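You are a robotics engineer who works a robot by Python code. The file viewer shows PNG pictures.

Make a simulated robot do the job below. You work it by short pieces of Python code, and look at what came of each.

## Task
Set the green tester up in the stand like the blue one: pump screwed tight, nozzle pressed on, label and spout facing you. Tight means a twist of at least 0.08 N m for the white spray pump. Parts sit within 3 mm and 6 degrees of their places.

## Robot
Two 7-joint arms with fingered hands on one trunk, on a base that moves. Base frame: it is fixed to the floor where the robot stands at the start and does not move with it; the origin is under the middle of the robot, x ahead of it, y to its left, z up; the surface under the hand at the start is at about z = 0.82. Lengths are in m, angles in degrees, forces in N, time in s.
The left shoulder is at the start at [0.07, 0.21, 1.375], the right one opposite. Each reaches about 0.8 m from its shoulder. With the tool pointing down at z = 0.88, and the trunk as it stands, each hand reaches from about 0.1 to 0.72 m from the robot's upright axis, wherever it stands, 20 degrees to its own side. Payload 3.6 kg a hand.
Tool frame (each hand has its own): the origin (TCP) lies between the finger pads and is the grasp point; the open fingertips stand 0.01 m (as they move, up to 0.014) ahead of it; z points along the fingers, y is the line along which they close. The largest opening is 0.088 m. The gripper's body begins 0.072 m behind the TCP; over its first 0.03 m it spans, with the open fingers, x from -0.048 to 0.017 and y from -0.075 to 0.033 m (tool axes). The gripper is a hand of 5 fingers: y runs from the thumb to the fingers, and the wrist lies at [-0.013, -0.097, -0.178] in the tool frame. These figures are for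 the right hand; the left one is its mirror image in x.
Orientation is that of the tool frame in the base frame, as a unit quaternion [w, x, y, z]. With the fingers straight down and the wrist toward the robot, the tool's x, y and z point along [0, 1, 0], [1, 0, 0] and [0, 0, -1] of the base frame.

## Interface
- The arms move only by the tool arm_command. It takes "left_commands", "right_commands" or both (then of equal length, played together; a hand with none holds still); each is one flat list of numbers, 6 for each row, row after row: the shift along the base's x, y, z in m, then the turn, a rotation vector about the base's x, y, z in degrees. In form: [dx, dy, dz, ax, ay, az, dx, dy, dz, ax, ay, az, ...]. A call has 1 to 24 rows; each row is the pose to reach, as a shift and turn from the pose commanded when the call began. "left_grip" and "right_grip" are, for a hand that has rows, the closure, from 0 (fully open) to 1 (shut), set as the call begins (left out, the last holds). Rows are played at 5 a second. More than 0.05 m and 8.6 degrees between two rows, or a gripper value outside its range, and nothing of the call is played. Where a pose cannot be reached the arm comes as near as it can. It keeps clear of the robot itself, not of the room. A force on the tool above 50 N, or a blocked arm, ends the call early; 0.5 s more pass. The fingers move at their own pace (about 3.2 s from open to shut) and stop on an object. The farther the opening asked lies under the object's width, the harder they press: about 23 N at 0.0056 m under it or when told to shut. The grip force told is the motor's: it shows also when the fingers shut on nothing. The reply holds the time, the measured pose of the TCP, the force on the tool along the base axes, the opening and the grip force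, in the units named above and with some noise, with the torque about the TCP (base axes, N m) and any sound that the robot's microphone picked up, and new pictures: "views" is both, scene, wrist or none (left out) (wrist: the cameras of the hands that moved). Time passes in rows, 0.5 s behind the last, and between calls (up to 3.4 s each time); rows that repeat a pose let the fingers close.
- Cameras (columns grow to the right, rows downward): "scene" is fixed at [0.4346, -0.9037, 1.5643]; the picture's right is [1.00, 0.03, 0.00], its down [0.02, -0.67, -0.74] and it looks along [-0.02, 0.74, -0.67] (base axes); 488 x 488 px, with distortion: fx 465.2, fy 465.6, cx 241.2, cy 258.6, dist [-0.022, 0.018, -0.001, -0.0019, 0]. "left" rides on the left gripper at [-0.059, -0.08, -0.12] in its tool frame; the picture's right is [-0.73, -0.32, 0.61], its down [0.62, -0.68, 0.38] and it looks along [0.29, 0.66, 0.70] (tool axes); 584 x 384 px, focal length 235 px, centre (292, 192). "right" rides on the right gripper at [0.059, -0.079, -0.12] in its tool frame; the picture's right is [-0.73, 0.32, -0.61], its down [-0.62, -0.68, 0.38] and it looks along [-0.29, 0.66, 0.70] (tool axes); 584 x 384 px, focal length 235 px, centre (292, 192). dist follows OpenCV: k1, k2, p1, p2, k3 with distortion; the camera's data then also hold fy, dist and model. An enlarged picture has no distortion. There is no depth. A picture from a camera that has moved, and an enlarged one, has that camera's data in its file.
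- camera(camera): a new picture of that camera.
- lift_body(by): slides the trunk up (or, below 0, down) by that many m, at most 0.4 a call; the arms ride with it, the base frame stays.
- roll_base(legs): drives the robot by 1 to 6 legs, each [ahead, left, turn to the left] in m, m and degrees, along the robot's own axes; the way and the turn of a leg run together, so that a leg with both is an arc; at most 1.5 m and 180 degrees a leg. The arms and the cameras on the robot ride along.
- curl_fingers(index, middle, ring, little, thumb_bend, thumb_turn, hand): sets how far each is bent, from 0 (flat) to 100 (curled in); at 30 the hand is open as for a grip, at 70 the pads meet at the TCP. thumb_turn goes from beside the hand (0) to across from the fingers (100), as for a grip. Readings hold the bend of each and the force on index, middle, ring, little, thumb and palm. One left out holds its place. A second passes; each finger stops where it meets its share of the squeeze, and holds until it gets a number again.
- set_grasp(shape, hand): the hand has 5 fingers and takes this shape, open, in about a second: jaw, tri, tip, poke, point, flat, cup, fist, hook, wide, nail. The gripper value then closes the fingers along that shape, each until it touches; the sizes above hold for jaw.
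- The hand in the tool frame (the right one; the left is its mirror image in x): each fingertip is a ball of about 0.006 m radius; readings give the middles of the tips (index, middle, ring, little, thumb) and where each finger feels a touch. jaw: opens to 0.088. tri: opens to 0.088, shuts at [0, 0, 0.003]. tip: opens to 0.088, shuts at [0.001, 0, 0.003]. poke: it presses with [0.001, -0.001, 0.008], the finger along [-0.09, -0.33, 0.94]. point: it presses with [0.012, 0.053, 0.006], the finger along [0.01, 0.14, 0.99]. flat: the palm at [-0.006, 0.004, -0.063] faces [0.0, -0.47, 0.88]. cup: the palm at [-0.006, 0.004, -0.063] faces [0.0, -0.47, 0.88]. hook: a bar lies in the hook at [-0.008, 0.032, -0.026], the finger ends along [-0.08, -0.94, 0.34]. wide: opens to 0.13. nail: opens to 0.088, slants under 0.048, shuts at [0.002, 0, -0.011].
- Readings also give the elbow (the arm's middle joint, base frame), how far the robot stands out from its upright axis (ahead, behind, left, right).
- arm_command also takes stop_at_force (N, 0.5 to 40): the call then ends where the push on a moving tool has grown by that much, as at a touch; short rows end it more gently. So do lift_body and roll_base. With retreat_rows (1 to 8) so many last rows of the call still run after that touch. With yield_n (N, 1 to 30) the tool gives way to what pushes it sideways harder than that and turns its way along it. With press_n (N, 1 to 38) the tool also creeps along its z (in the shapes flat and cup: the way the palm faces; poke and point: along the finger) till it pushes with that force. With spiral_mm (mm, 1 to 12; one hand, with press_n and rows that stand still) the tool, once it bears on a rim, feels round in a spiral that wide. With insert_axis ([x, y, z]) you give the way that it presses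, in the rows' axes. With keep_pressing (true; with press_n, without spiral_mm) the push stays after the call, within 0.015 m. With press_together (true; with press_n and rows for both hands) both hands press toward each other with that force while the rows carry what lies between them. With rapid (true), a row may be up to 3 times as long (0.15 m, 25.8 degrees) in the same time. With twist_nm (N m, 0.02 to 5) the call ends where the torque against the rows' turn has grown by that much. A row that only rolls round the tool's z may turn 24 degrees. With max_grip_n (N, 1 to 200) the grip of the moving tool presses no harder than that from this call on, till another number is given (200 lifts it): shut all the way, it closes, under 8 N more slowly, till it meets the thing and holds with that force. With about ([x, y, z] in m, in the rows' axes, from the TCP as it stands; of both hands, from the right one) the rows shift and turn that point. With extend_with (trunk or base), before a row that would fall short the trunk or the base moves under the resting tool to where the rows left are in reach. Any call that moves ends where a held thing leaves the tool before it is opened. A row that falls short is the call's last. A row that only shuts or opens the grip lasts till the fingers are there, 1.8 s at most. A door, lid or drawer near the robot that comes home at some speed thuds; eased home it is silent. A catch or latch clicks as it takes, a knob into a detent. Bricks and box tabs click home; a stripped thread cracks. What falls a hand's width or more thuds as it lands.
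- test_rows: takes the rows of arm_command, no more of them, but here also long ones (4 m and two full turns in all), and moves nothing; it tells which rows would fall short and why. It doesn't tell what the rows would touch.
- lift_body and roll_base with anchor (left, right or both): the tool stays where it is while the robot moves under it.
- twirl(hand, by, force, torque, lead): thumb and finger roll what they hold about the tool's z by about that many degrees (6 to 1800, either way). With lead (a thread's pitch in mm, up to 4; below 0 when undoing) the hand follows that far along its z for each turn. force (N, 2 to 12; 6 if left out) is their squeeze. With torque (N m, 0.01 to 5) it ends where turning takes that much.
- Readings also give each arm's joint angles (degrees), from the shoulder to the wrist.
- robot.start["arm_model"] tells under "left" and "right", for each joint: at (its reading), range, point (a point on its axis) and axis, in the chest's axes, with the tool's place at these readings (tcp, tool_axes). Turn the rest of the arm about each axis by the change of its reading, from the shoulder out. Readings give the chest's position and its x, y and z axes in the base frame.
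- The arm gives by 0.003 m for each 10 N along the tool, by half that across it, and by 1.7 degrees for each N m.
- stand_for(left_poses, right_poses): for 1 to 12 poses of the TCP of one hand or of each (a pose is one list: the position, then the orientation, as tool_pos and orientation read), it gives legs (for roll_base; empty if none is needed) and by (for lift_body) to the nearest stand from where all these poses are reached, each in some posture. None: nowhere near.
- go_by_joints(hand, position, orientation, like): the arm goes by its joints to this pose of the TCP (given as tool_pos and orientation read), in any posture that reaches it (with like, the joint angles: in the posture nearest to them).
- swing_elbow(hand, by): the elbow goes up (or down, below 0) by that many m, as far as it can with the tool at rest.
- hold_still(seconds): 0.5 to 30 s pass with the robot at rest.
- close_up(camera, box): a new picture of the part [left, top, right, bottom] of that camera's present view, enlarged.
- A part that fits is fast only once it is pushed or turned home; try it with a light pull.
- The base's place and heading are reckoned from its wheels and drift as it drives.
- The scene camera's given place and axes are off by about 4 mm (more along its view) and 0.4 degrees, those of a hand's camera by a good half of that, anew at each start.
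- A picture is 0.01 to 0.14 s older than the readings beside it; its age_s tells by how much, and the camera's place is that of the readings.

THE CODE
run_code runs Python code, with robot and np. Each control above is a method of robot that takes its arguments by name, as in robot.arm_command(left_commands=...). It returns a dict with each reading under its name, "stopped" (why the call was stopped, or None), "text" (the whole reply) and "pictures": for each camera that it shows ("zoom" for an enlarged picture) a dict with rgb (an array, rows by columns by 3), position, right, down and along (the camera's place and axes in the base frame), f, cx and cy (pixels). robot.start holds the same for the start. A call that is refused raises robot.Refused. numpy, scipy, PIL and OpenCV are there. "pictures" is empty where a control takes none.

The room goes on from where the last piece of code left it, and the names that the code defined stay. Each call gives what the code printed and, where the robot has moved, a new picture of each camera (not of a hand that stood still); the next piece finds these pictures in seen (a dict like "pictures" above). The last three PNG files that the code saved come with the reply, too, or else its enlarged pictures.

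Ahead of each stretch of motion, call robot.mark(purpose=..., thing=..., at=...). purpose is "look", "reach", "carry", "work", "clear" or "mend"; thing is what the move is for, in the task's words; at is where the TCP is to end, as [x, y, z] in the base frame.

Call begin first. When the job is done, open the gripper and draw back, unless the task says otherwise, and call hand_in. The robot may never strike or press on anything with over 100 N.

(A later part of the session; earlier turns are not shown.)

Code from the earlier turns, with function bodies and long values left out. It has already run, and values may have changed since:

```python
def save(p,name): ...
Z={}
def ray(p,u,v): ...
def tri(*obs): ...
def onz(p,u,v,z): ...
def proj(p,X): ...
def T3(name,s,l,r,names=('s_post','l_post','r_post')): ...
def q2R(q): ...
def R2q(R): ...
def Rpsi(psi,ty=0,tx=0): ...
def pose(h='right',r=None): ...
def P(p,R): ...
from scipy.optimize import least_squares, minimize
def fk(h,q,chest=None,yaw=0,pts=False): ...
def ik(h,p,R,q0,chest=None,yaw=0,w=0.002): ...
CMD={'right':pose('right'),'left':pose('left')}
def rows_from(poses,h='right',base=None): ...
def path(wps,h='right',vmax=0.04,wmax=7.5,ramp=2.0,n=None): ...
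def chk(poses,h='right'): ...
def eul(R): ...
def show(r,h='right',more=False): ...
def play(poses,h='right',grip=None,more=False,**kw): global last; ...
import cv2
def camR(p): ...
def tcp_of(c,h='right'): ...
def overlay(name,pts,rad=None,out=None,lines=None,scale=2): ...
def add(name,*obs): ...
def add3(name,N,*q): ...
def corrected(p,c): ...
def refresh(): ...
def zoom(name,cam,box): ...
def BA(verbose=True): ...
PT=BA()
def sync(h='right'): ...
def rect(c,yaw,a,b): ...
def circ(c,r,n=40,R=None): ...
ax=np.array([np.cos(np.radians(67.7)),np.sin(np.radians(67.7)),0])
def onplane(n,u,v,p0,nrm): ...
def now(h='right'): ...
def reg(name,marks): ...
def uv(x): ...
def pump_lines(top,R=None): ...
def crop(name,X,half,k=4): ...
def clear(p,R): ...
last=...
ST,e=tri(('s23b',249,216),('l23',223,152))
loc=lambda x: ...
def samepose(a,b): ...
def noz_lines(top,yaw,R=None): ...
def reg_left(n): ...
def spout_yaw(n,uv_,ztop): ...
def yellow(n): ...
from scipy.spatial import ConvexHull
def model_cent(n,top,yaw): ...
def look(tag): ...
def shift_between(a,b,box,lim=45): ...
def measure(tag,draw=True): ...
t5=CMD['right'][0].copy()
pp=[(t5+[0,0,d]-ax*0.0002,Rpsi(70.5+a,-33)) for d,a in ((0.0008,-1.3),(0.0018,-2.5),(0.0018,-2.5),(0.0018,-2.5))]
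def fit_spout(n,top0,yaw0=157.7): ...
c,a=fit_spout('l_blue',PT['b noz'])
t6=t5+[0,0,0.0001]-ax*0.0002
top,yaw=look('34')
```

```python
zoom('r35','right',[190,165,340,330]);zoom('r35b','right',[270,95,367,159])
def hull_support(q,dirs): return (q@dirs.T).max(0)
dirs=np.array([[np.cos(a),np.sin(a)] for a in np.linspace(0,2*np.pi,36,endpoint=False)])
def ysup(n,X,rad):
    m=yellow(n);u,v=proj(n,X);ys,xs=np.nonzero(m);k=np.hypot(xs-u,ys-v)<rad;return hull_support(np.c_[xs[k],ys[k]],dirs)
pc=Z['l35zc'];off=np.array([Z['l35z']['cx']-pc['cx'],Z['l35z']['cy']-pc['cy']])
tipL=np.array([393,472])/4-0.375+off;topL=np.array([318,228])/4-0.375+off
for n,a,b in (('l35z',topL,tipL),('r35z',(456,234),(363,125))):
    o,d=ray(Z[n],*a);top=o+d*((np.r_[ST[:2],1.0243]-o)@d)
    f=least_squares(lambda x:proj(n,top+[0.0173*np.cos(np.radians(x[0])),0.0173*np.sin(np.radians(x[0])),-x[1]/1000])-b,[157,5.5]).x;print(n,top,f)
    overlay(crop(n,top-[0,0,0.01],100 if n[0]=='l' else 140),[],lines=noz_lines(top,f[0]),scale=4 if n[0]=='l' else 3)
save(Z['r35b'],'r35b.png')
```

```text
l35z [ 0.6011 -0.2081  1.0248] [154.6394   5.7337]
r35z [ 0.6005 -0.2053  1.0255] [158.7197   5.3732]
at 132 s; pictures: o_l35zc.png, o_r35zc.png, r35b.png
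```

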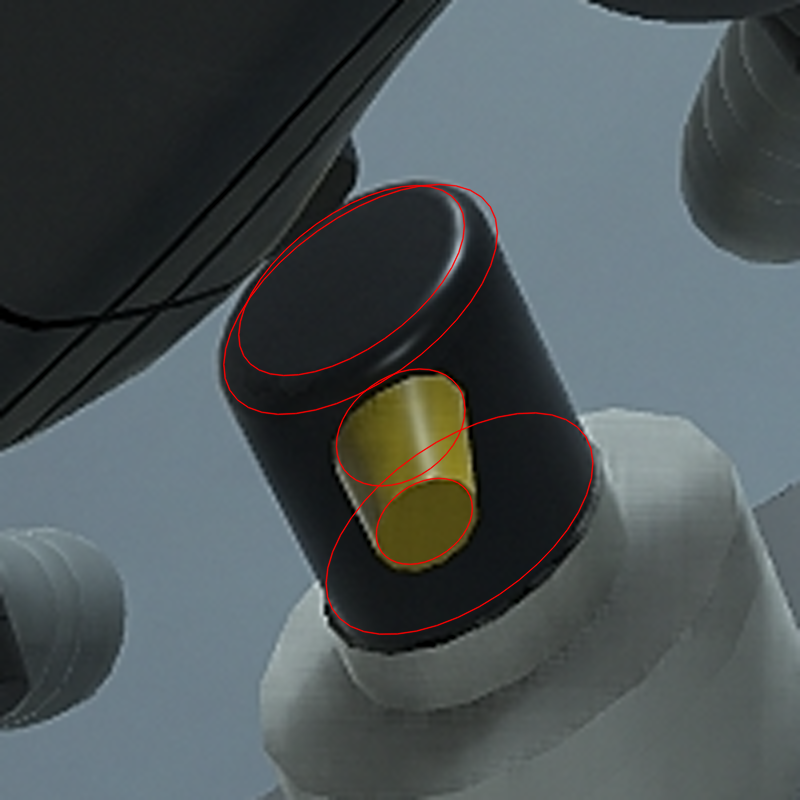

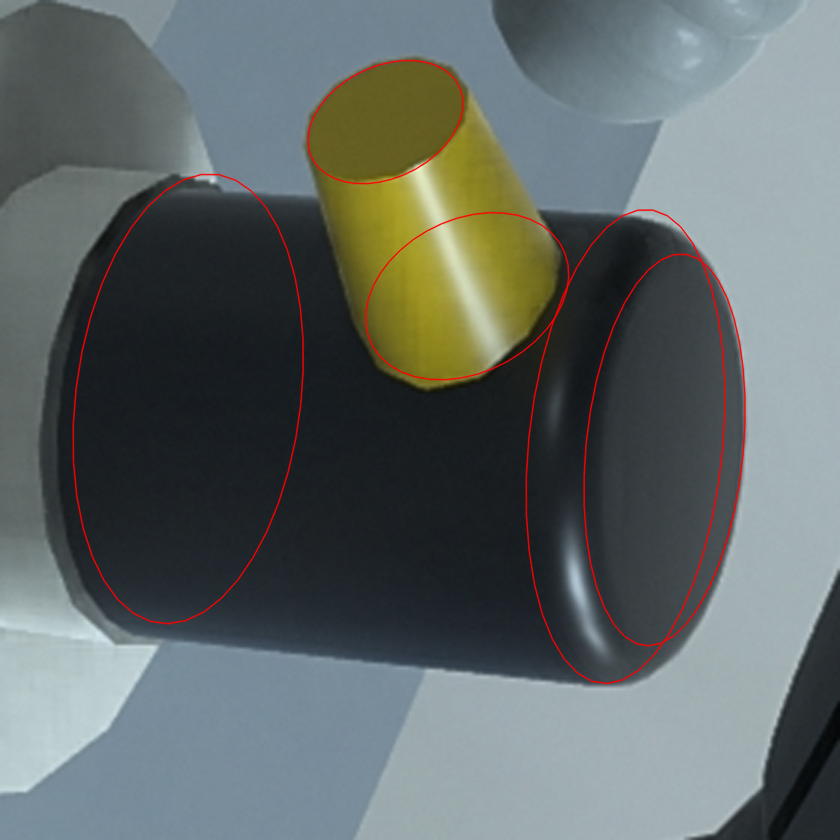

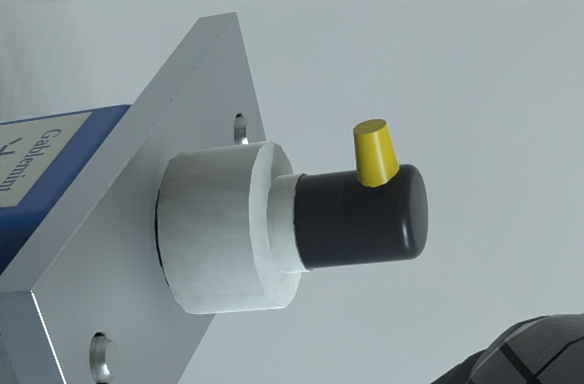

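```python
p0,Rc=CMD['right']
pp=path([(p0+[-0.015,0.005,0.035],Rc),([0.5,-0.27,1.11],Rpsi(60,-28))],vmax=0.022,ramp=3)
r=robot.test_rows(right_commands=rows_from(pp));print(chk(pp),r['text'])
if 'every row' in r['text']:
    robot.mark(purpose='clear',thing='nozzle',at=[0.5,-0.27,1.11])
    r=play(pp,grip=0.0)
    zoom('s36','scene',[305,180,390,265]);zoom('s36b','scene',[265,175,415,345]);zoom('l36','left',[275,35,480,195])
```

```text
(11, np.float64(0.02273837820363289), np.float64(1.7085824259320959)) every row is in reach
right fingertips at the last pose, as now bent (base frame): [[0.512, -0.248, 1.107], [0.487, -0.265, 1.148], [0.493, -0.272, 1.161], [0.498, -0.275, 1.171], [0.488, -0.291, 1.108]]
t 134.9 stopped None pos [0.5001, -0.2689, 1.1097] psi,zx,zy [ 60.41  23.52 -13.23] F [0.0, -0.9, -0.4] T [0.02, -0.01, 0.0] w 0.0825 gf 0.0
  ff [0.1, 0.0, 0.0, 0.0, 0.1, 0.1] q [-26.9, 134.0, 4.3, 123.9, 41.2, -6.7, 36.7] chest [0.0024, -0.0012, 1.2844]
   right joints allow a turn about the tool's z of [70.0, -10.0]
at 135 s; pictures: scene, right, s36.png, s36b.png, l36.png
```

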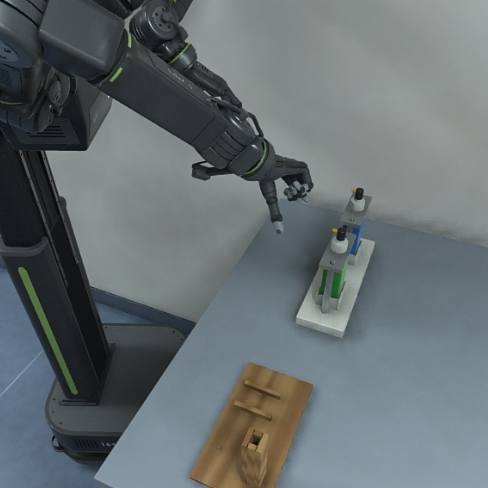

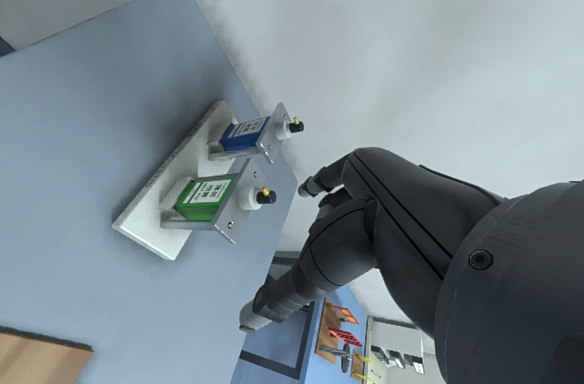

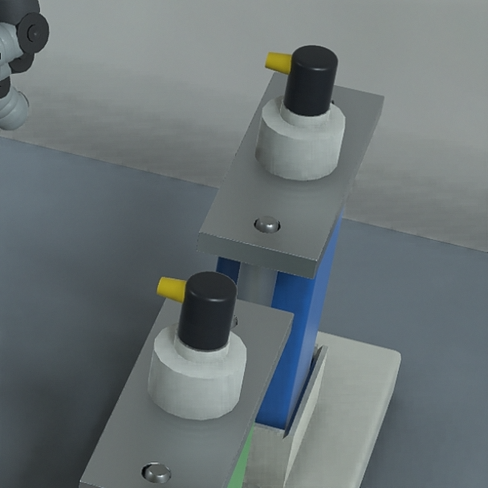

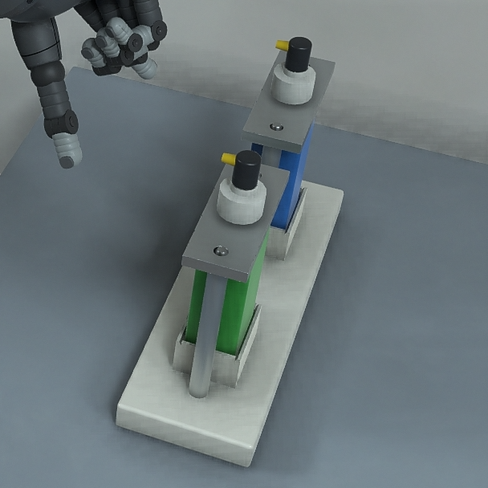

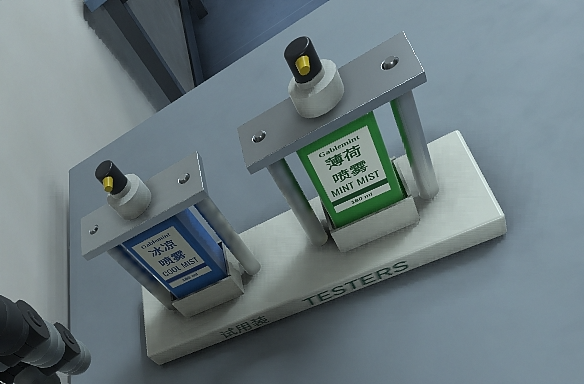

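```python
zoom('r36','right',[170,100,320,250])
for nm,a,b in (('green',[('s36',212,286),('l36',297,48)],[('s36',160,287),('l36',304,71)]),('blue',[('s36',315,57),('l36',104.5,169)],[('s36',268,60),('l36',107.5,188)])):
    x,e=tri(*a);y,e2=tri(*b);print(nm,x,e,y,e2,np.degrees(np.arctan2(*(y-x)[[1,0]])))
for nm,a,b in (('green',(310,156),(367,125)),('blue',(130,248),(174,217))):
    x,y=onz('l36',*a,0.956),onz('l36',*b,0.956);print(nm,(x+y)/2,uv((x+y)/2),np.degrees(np.arctan2(*(x-y)[[1,0]])))
```

```text
green [ 0.6008 -0.2076  1.024 ] [0.4, 0.4] [ 0.5856 -0.2007  1.0184] [0.1, 0.1] 155.59205524812396
blue [ 0.6569 -0.0698  1.0242] [0.4, 0.4] [ 0.642  -0.063   1.0191] [0.5, 0.5] 155.59933348823571
green [ 0.5823 -0.2009  0.956 ] [-0.0009 -0.0192  0.956 ] 69.39440413119033
blue [ 0.6444 -0.0637  0.956 ] [ 0.1497 -0.0138  0.956 ] 78.48898413972243
at 135 s; pictures: r36.png
```

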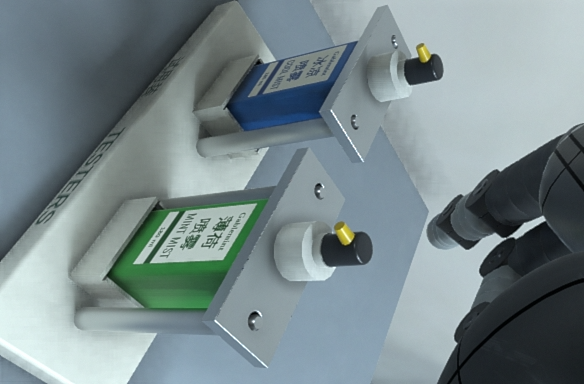

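Request:
hand_in()

```text
Handed in.
```

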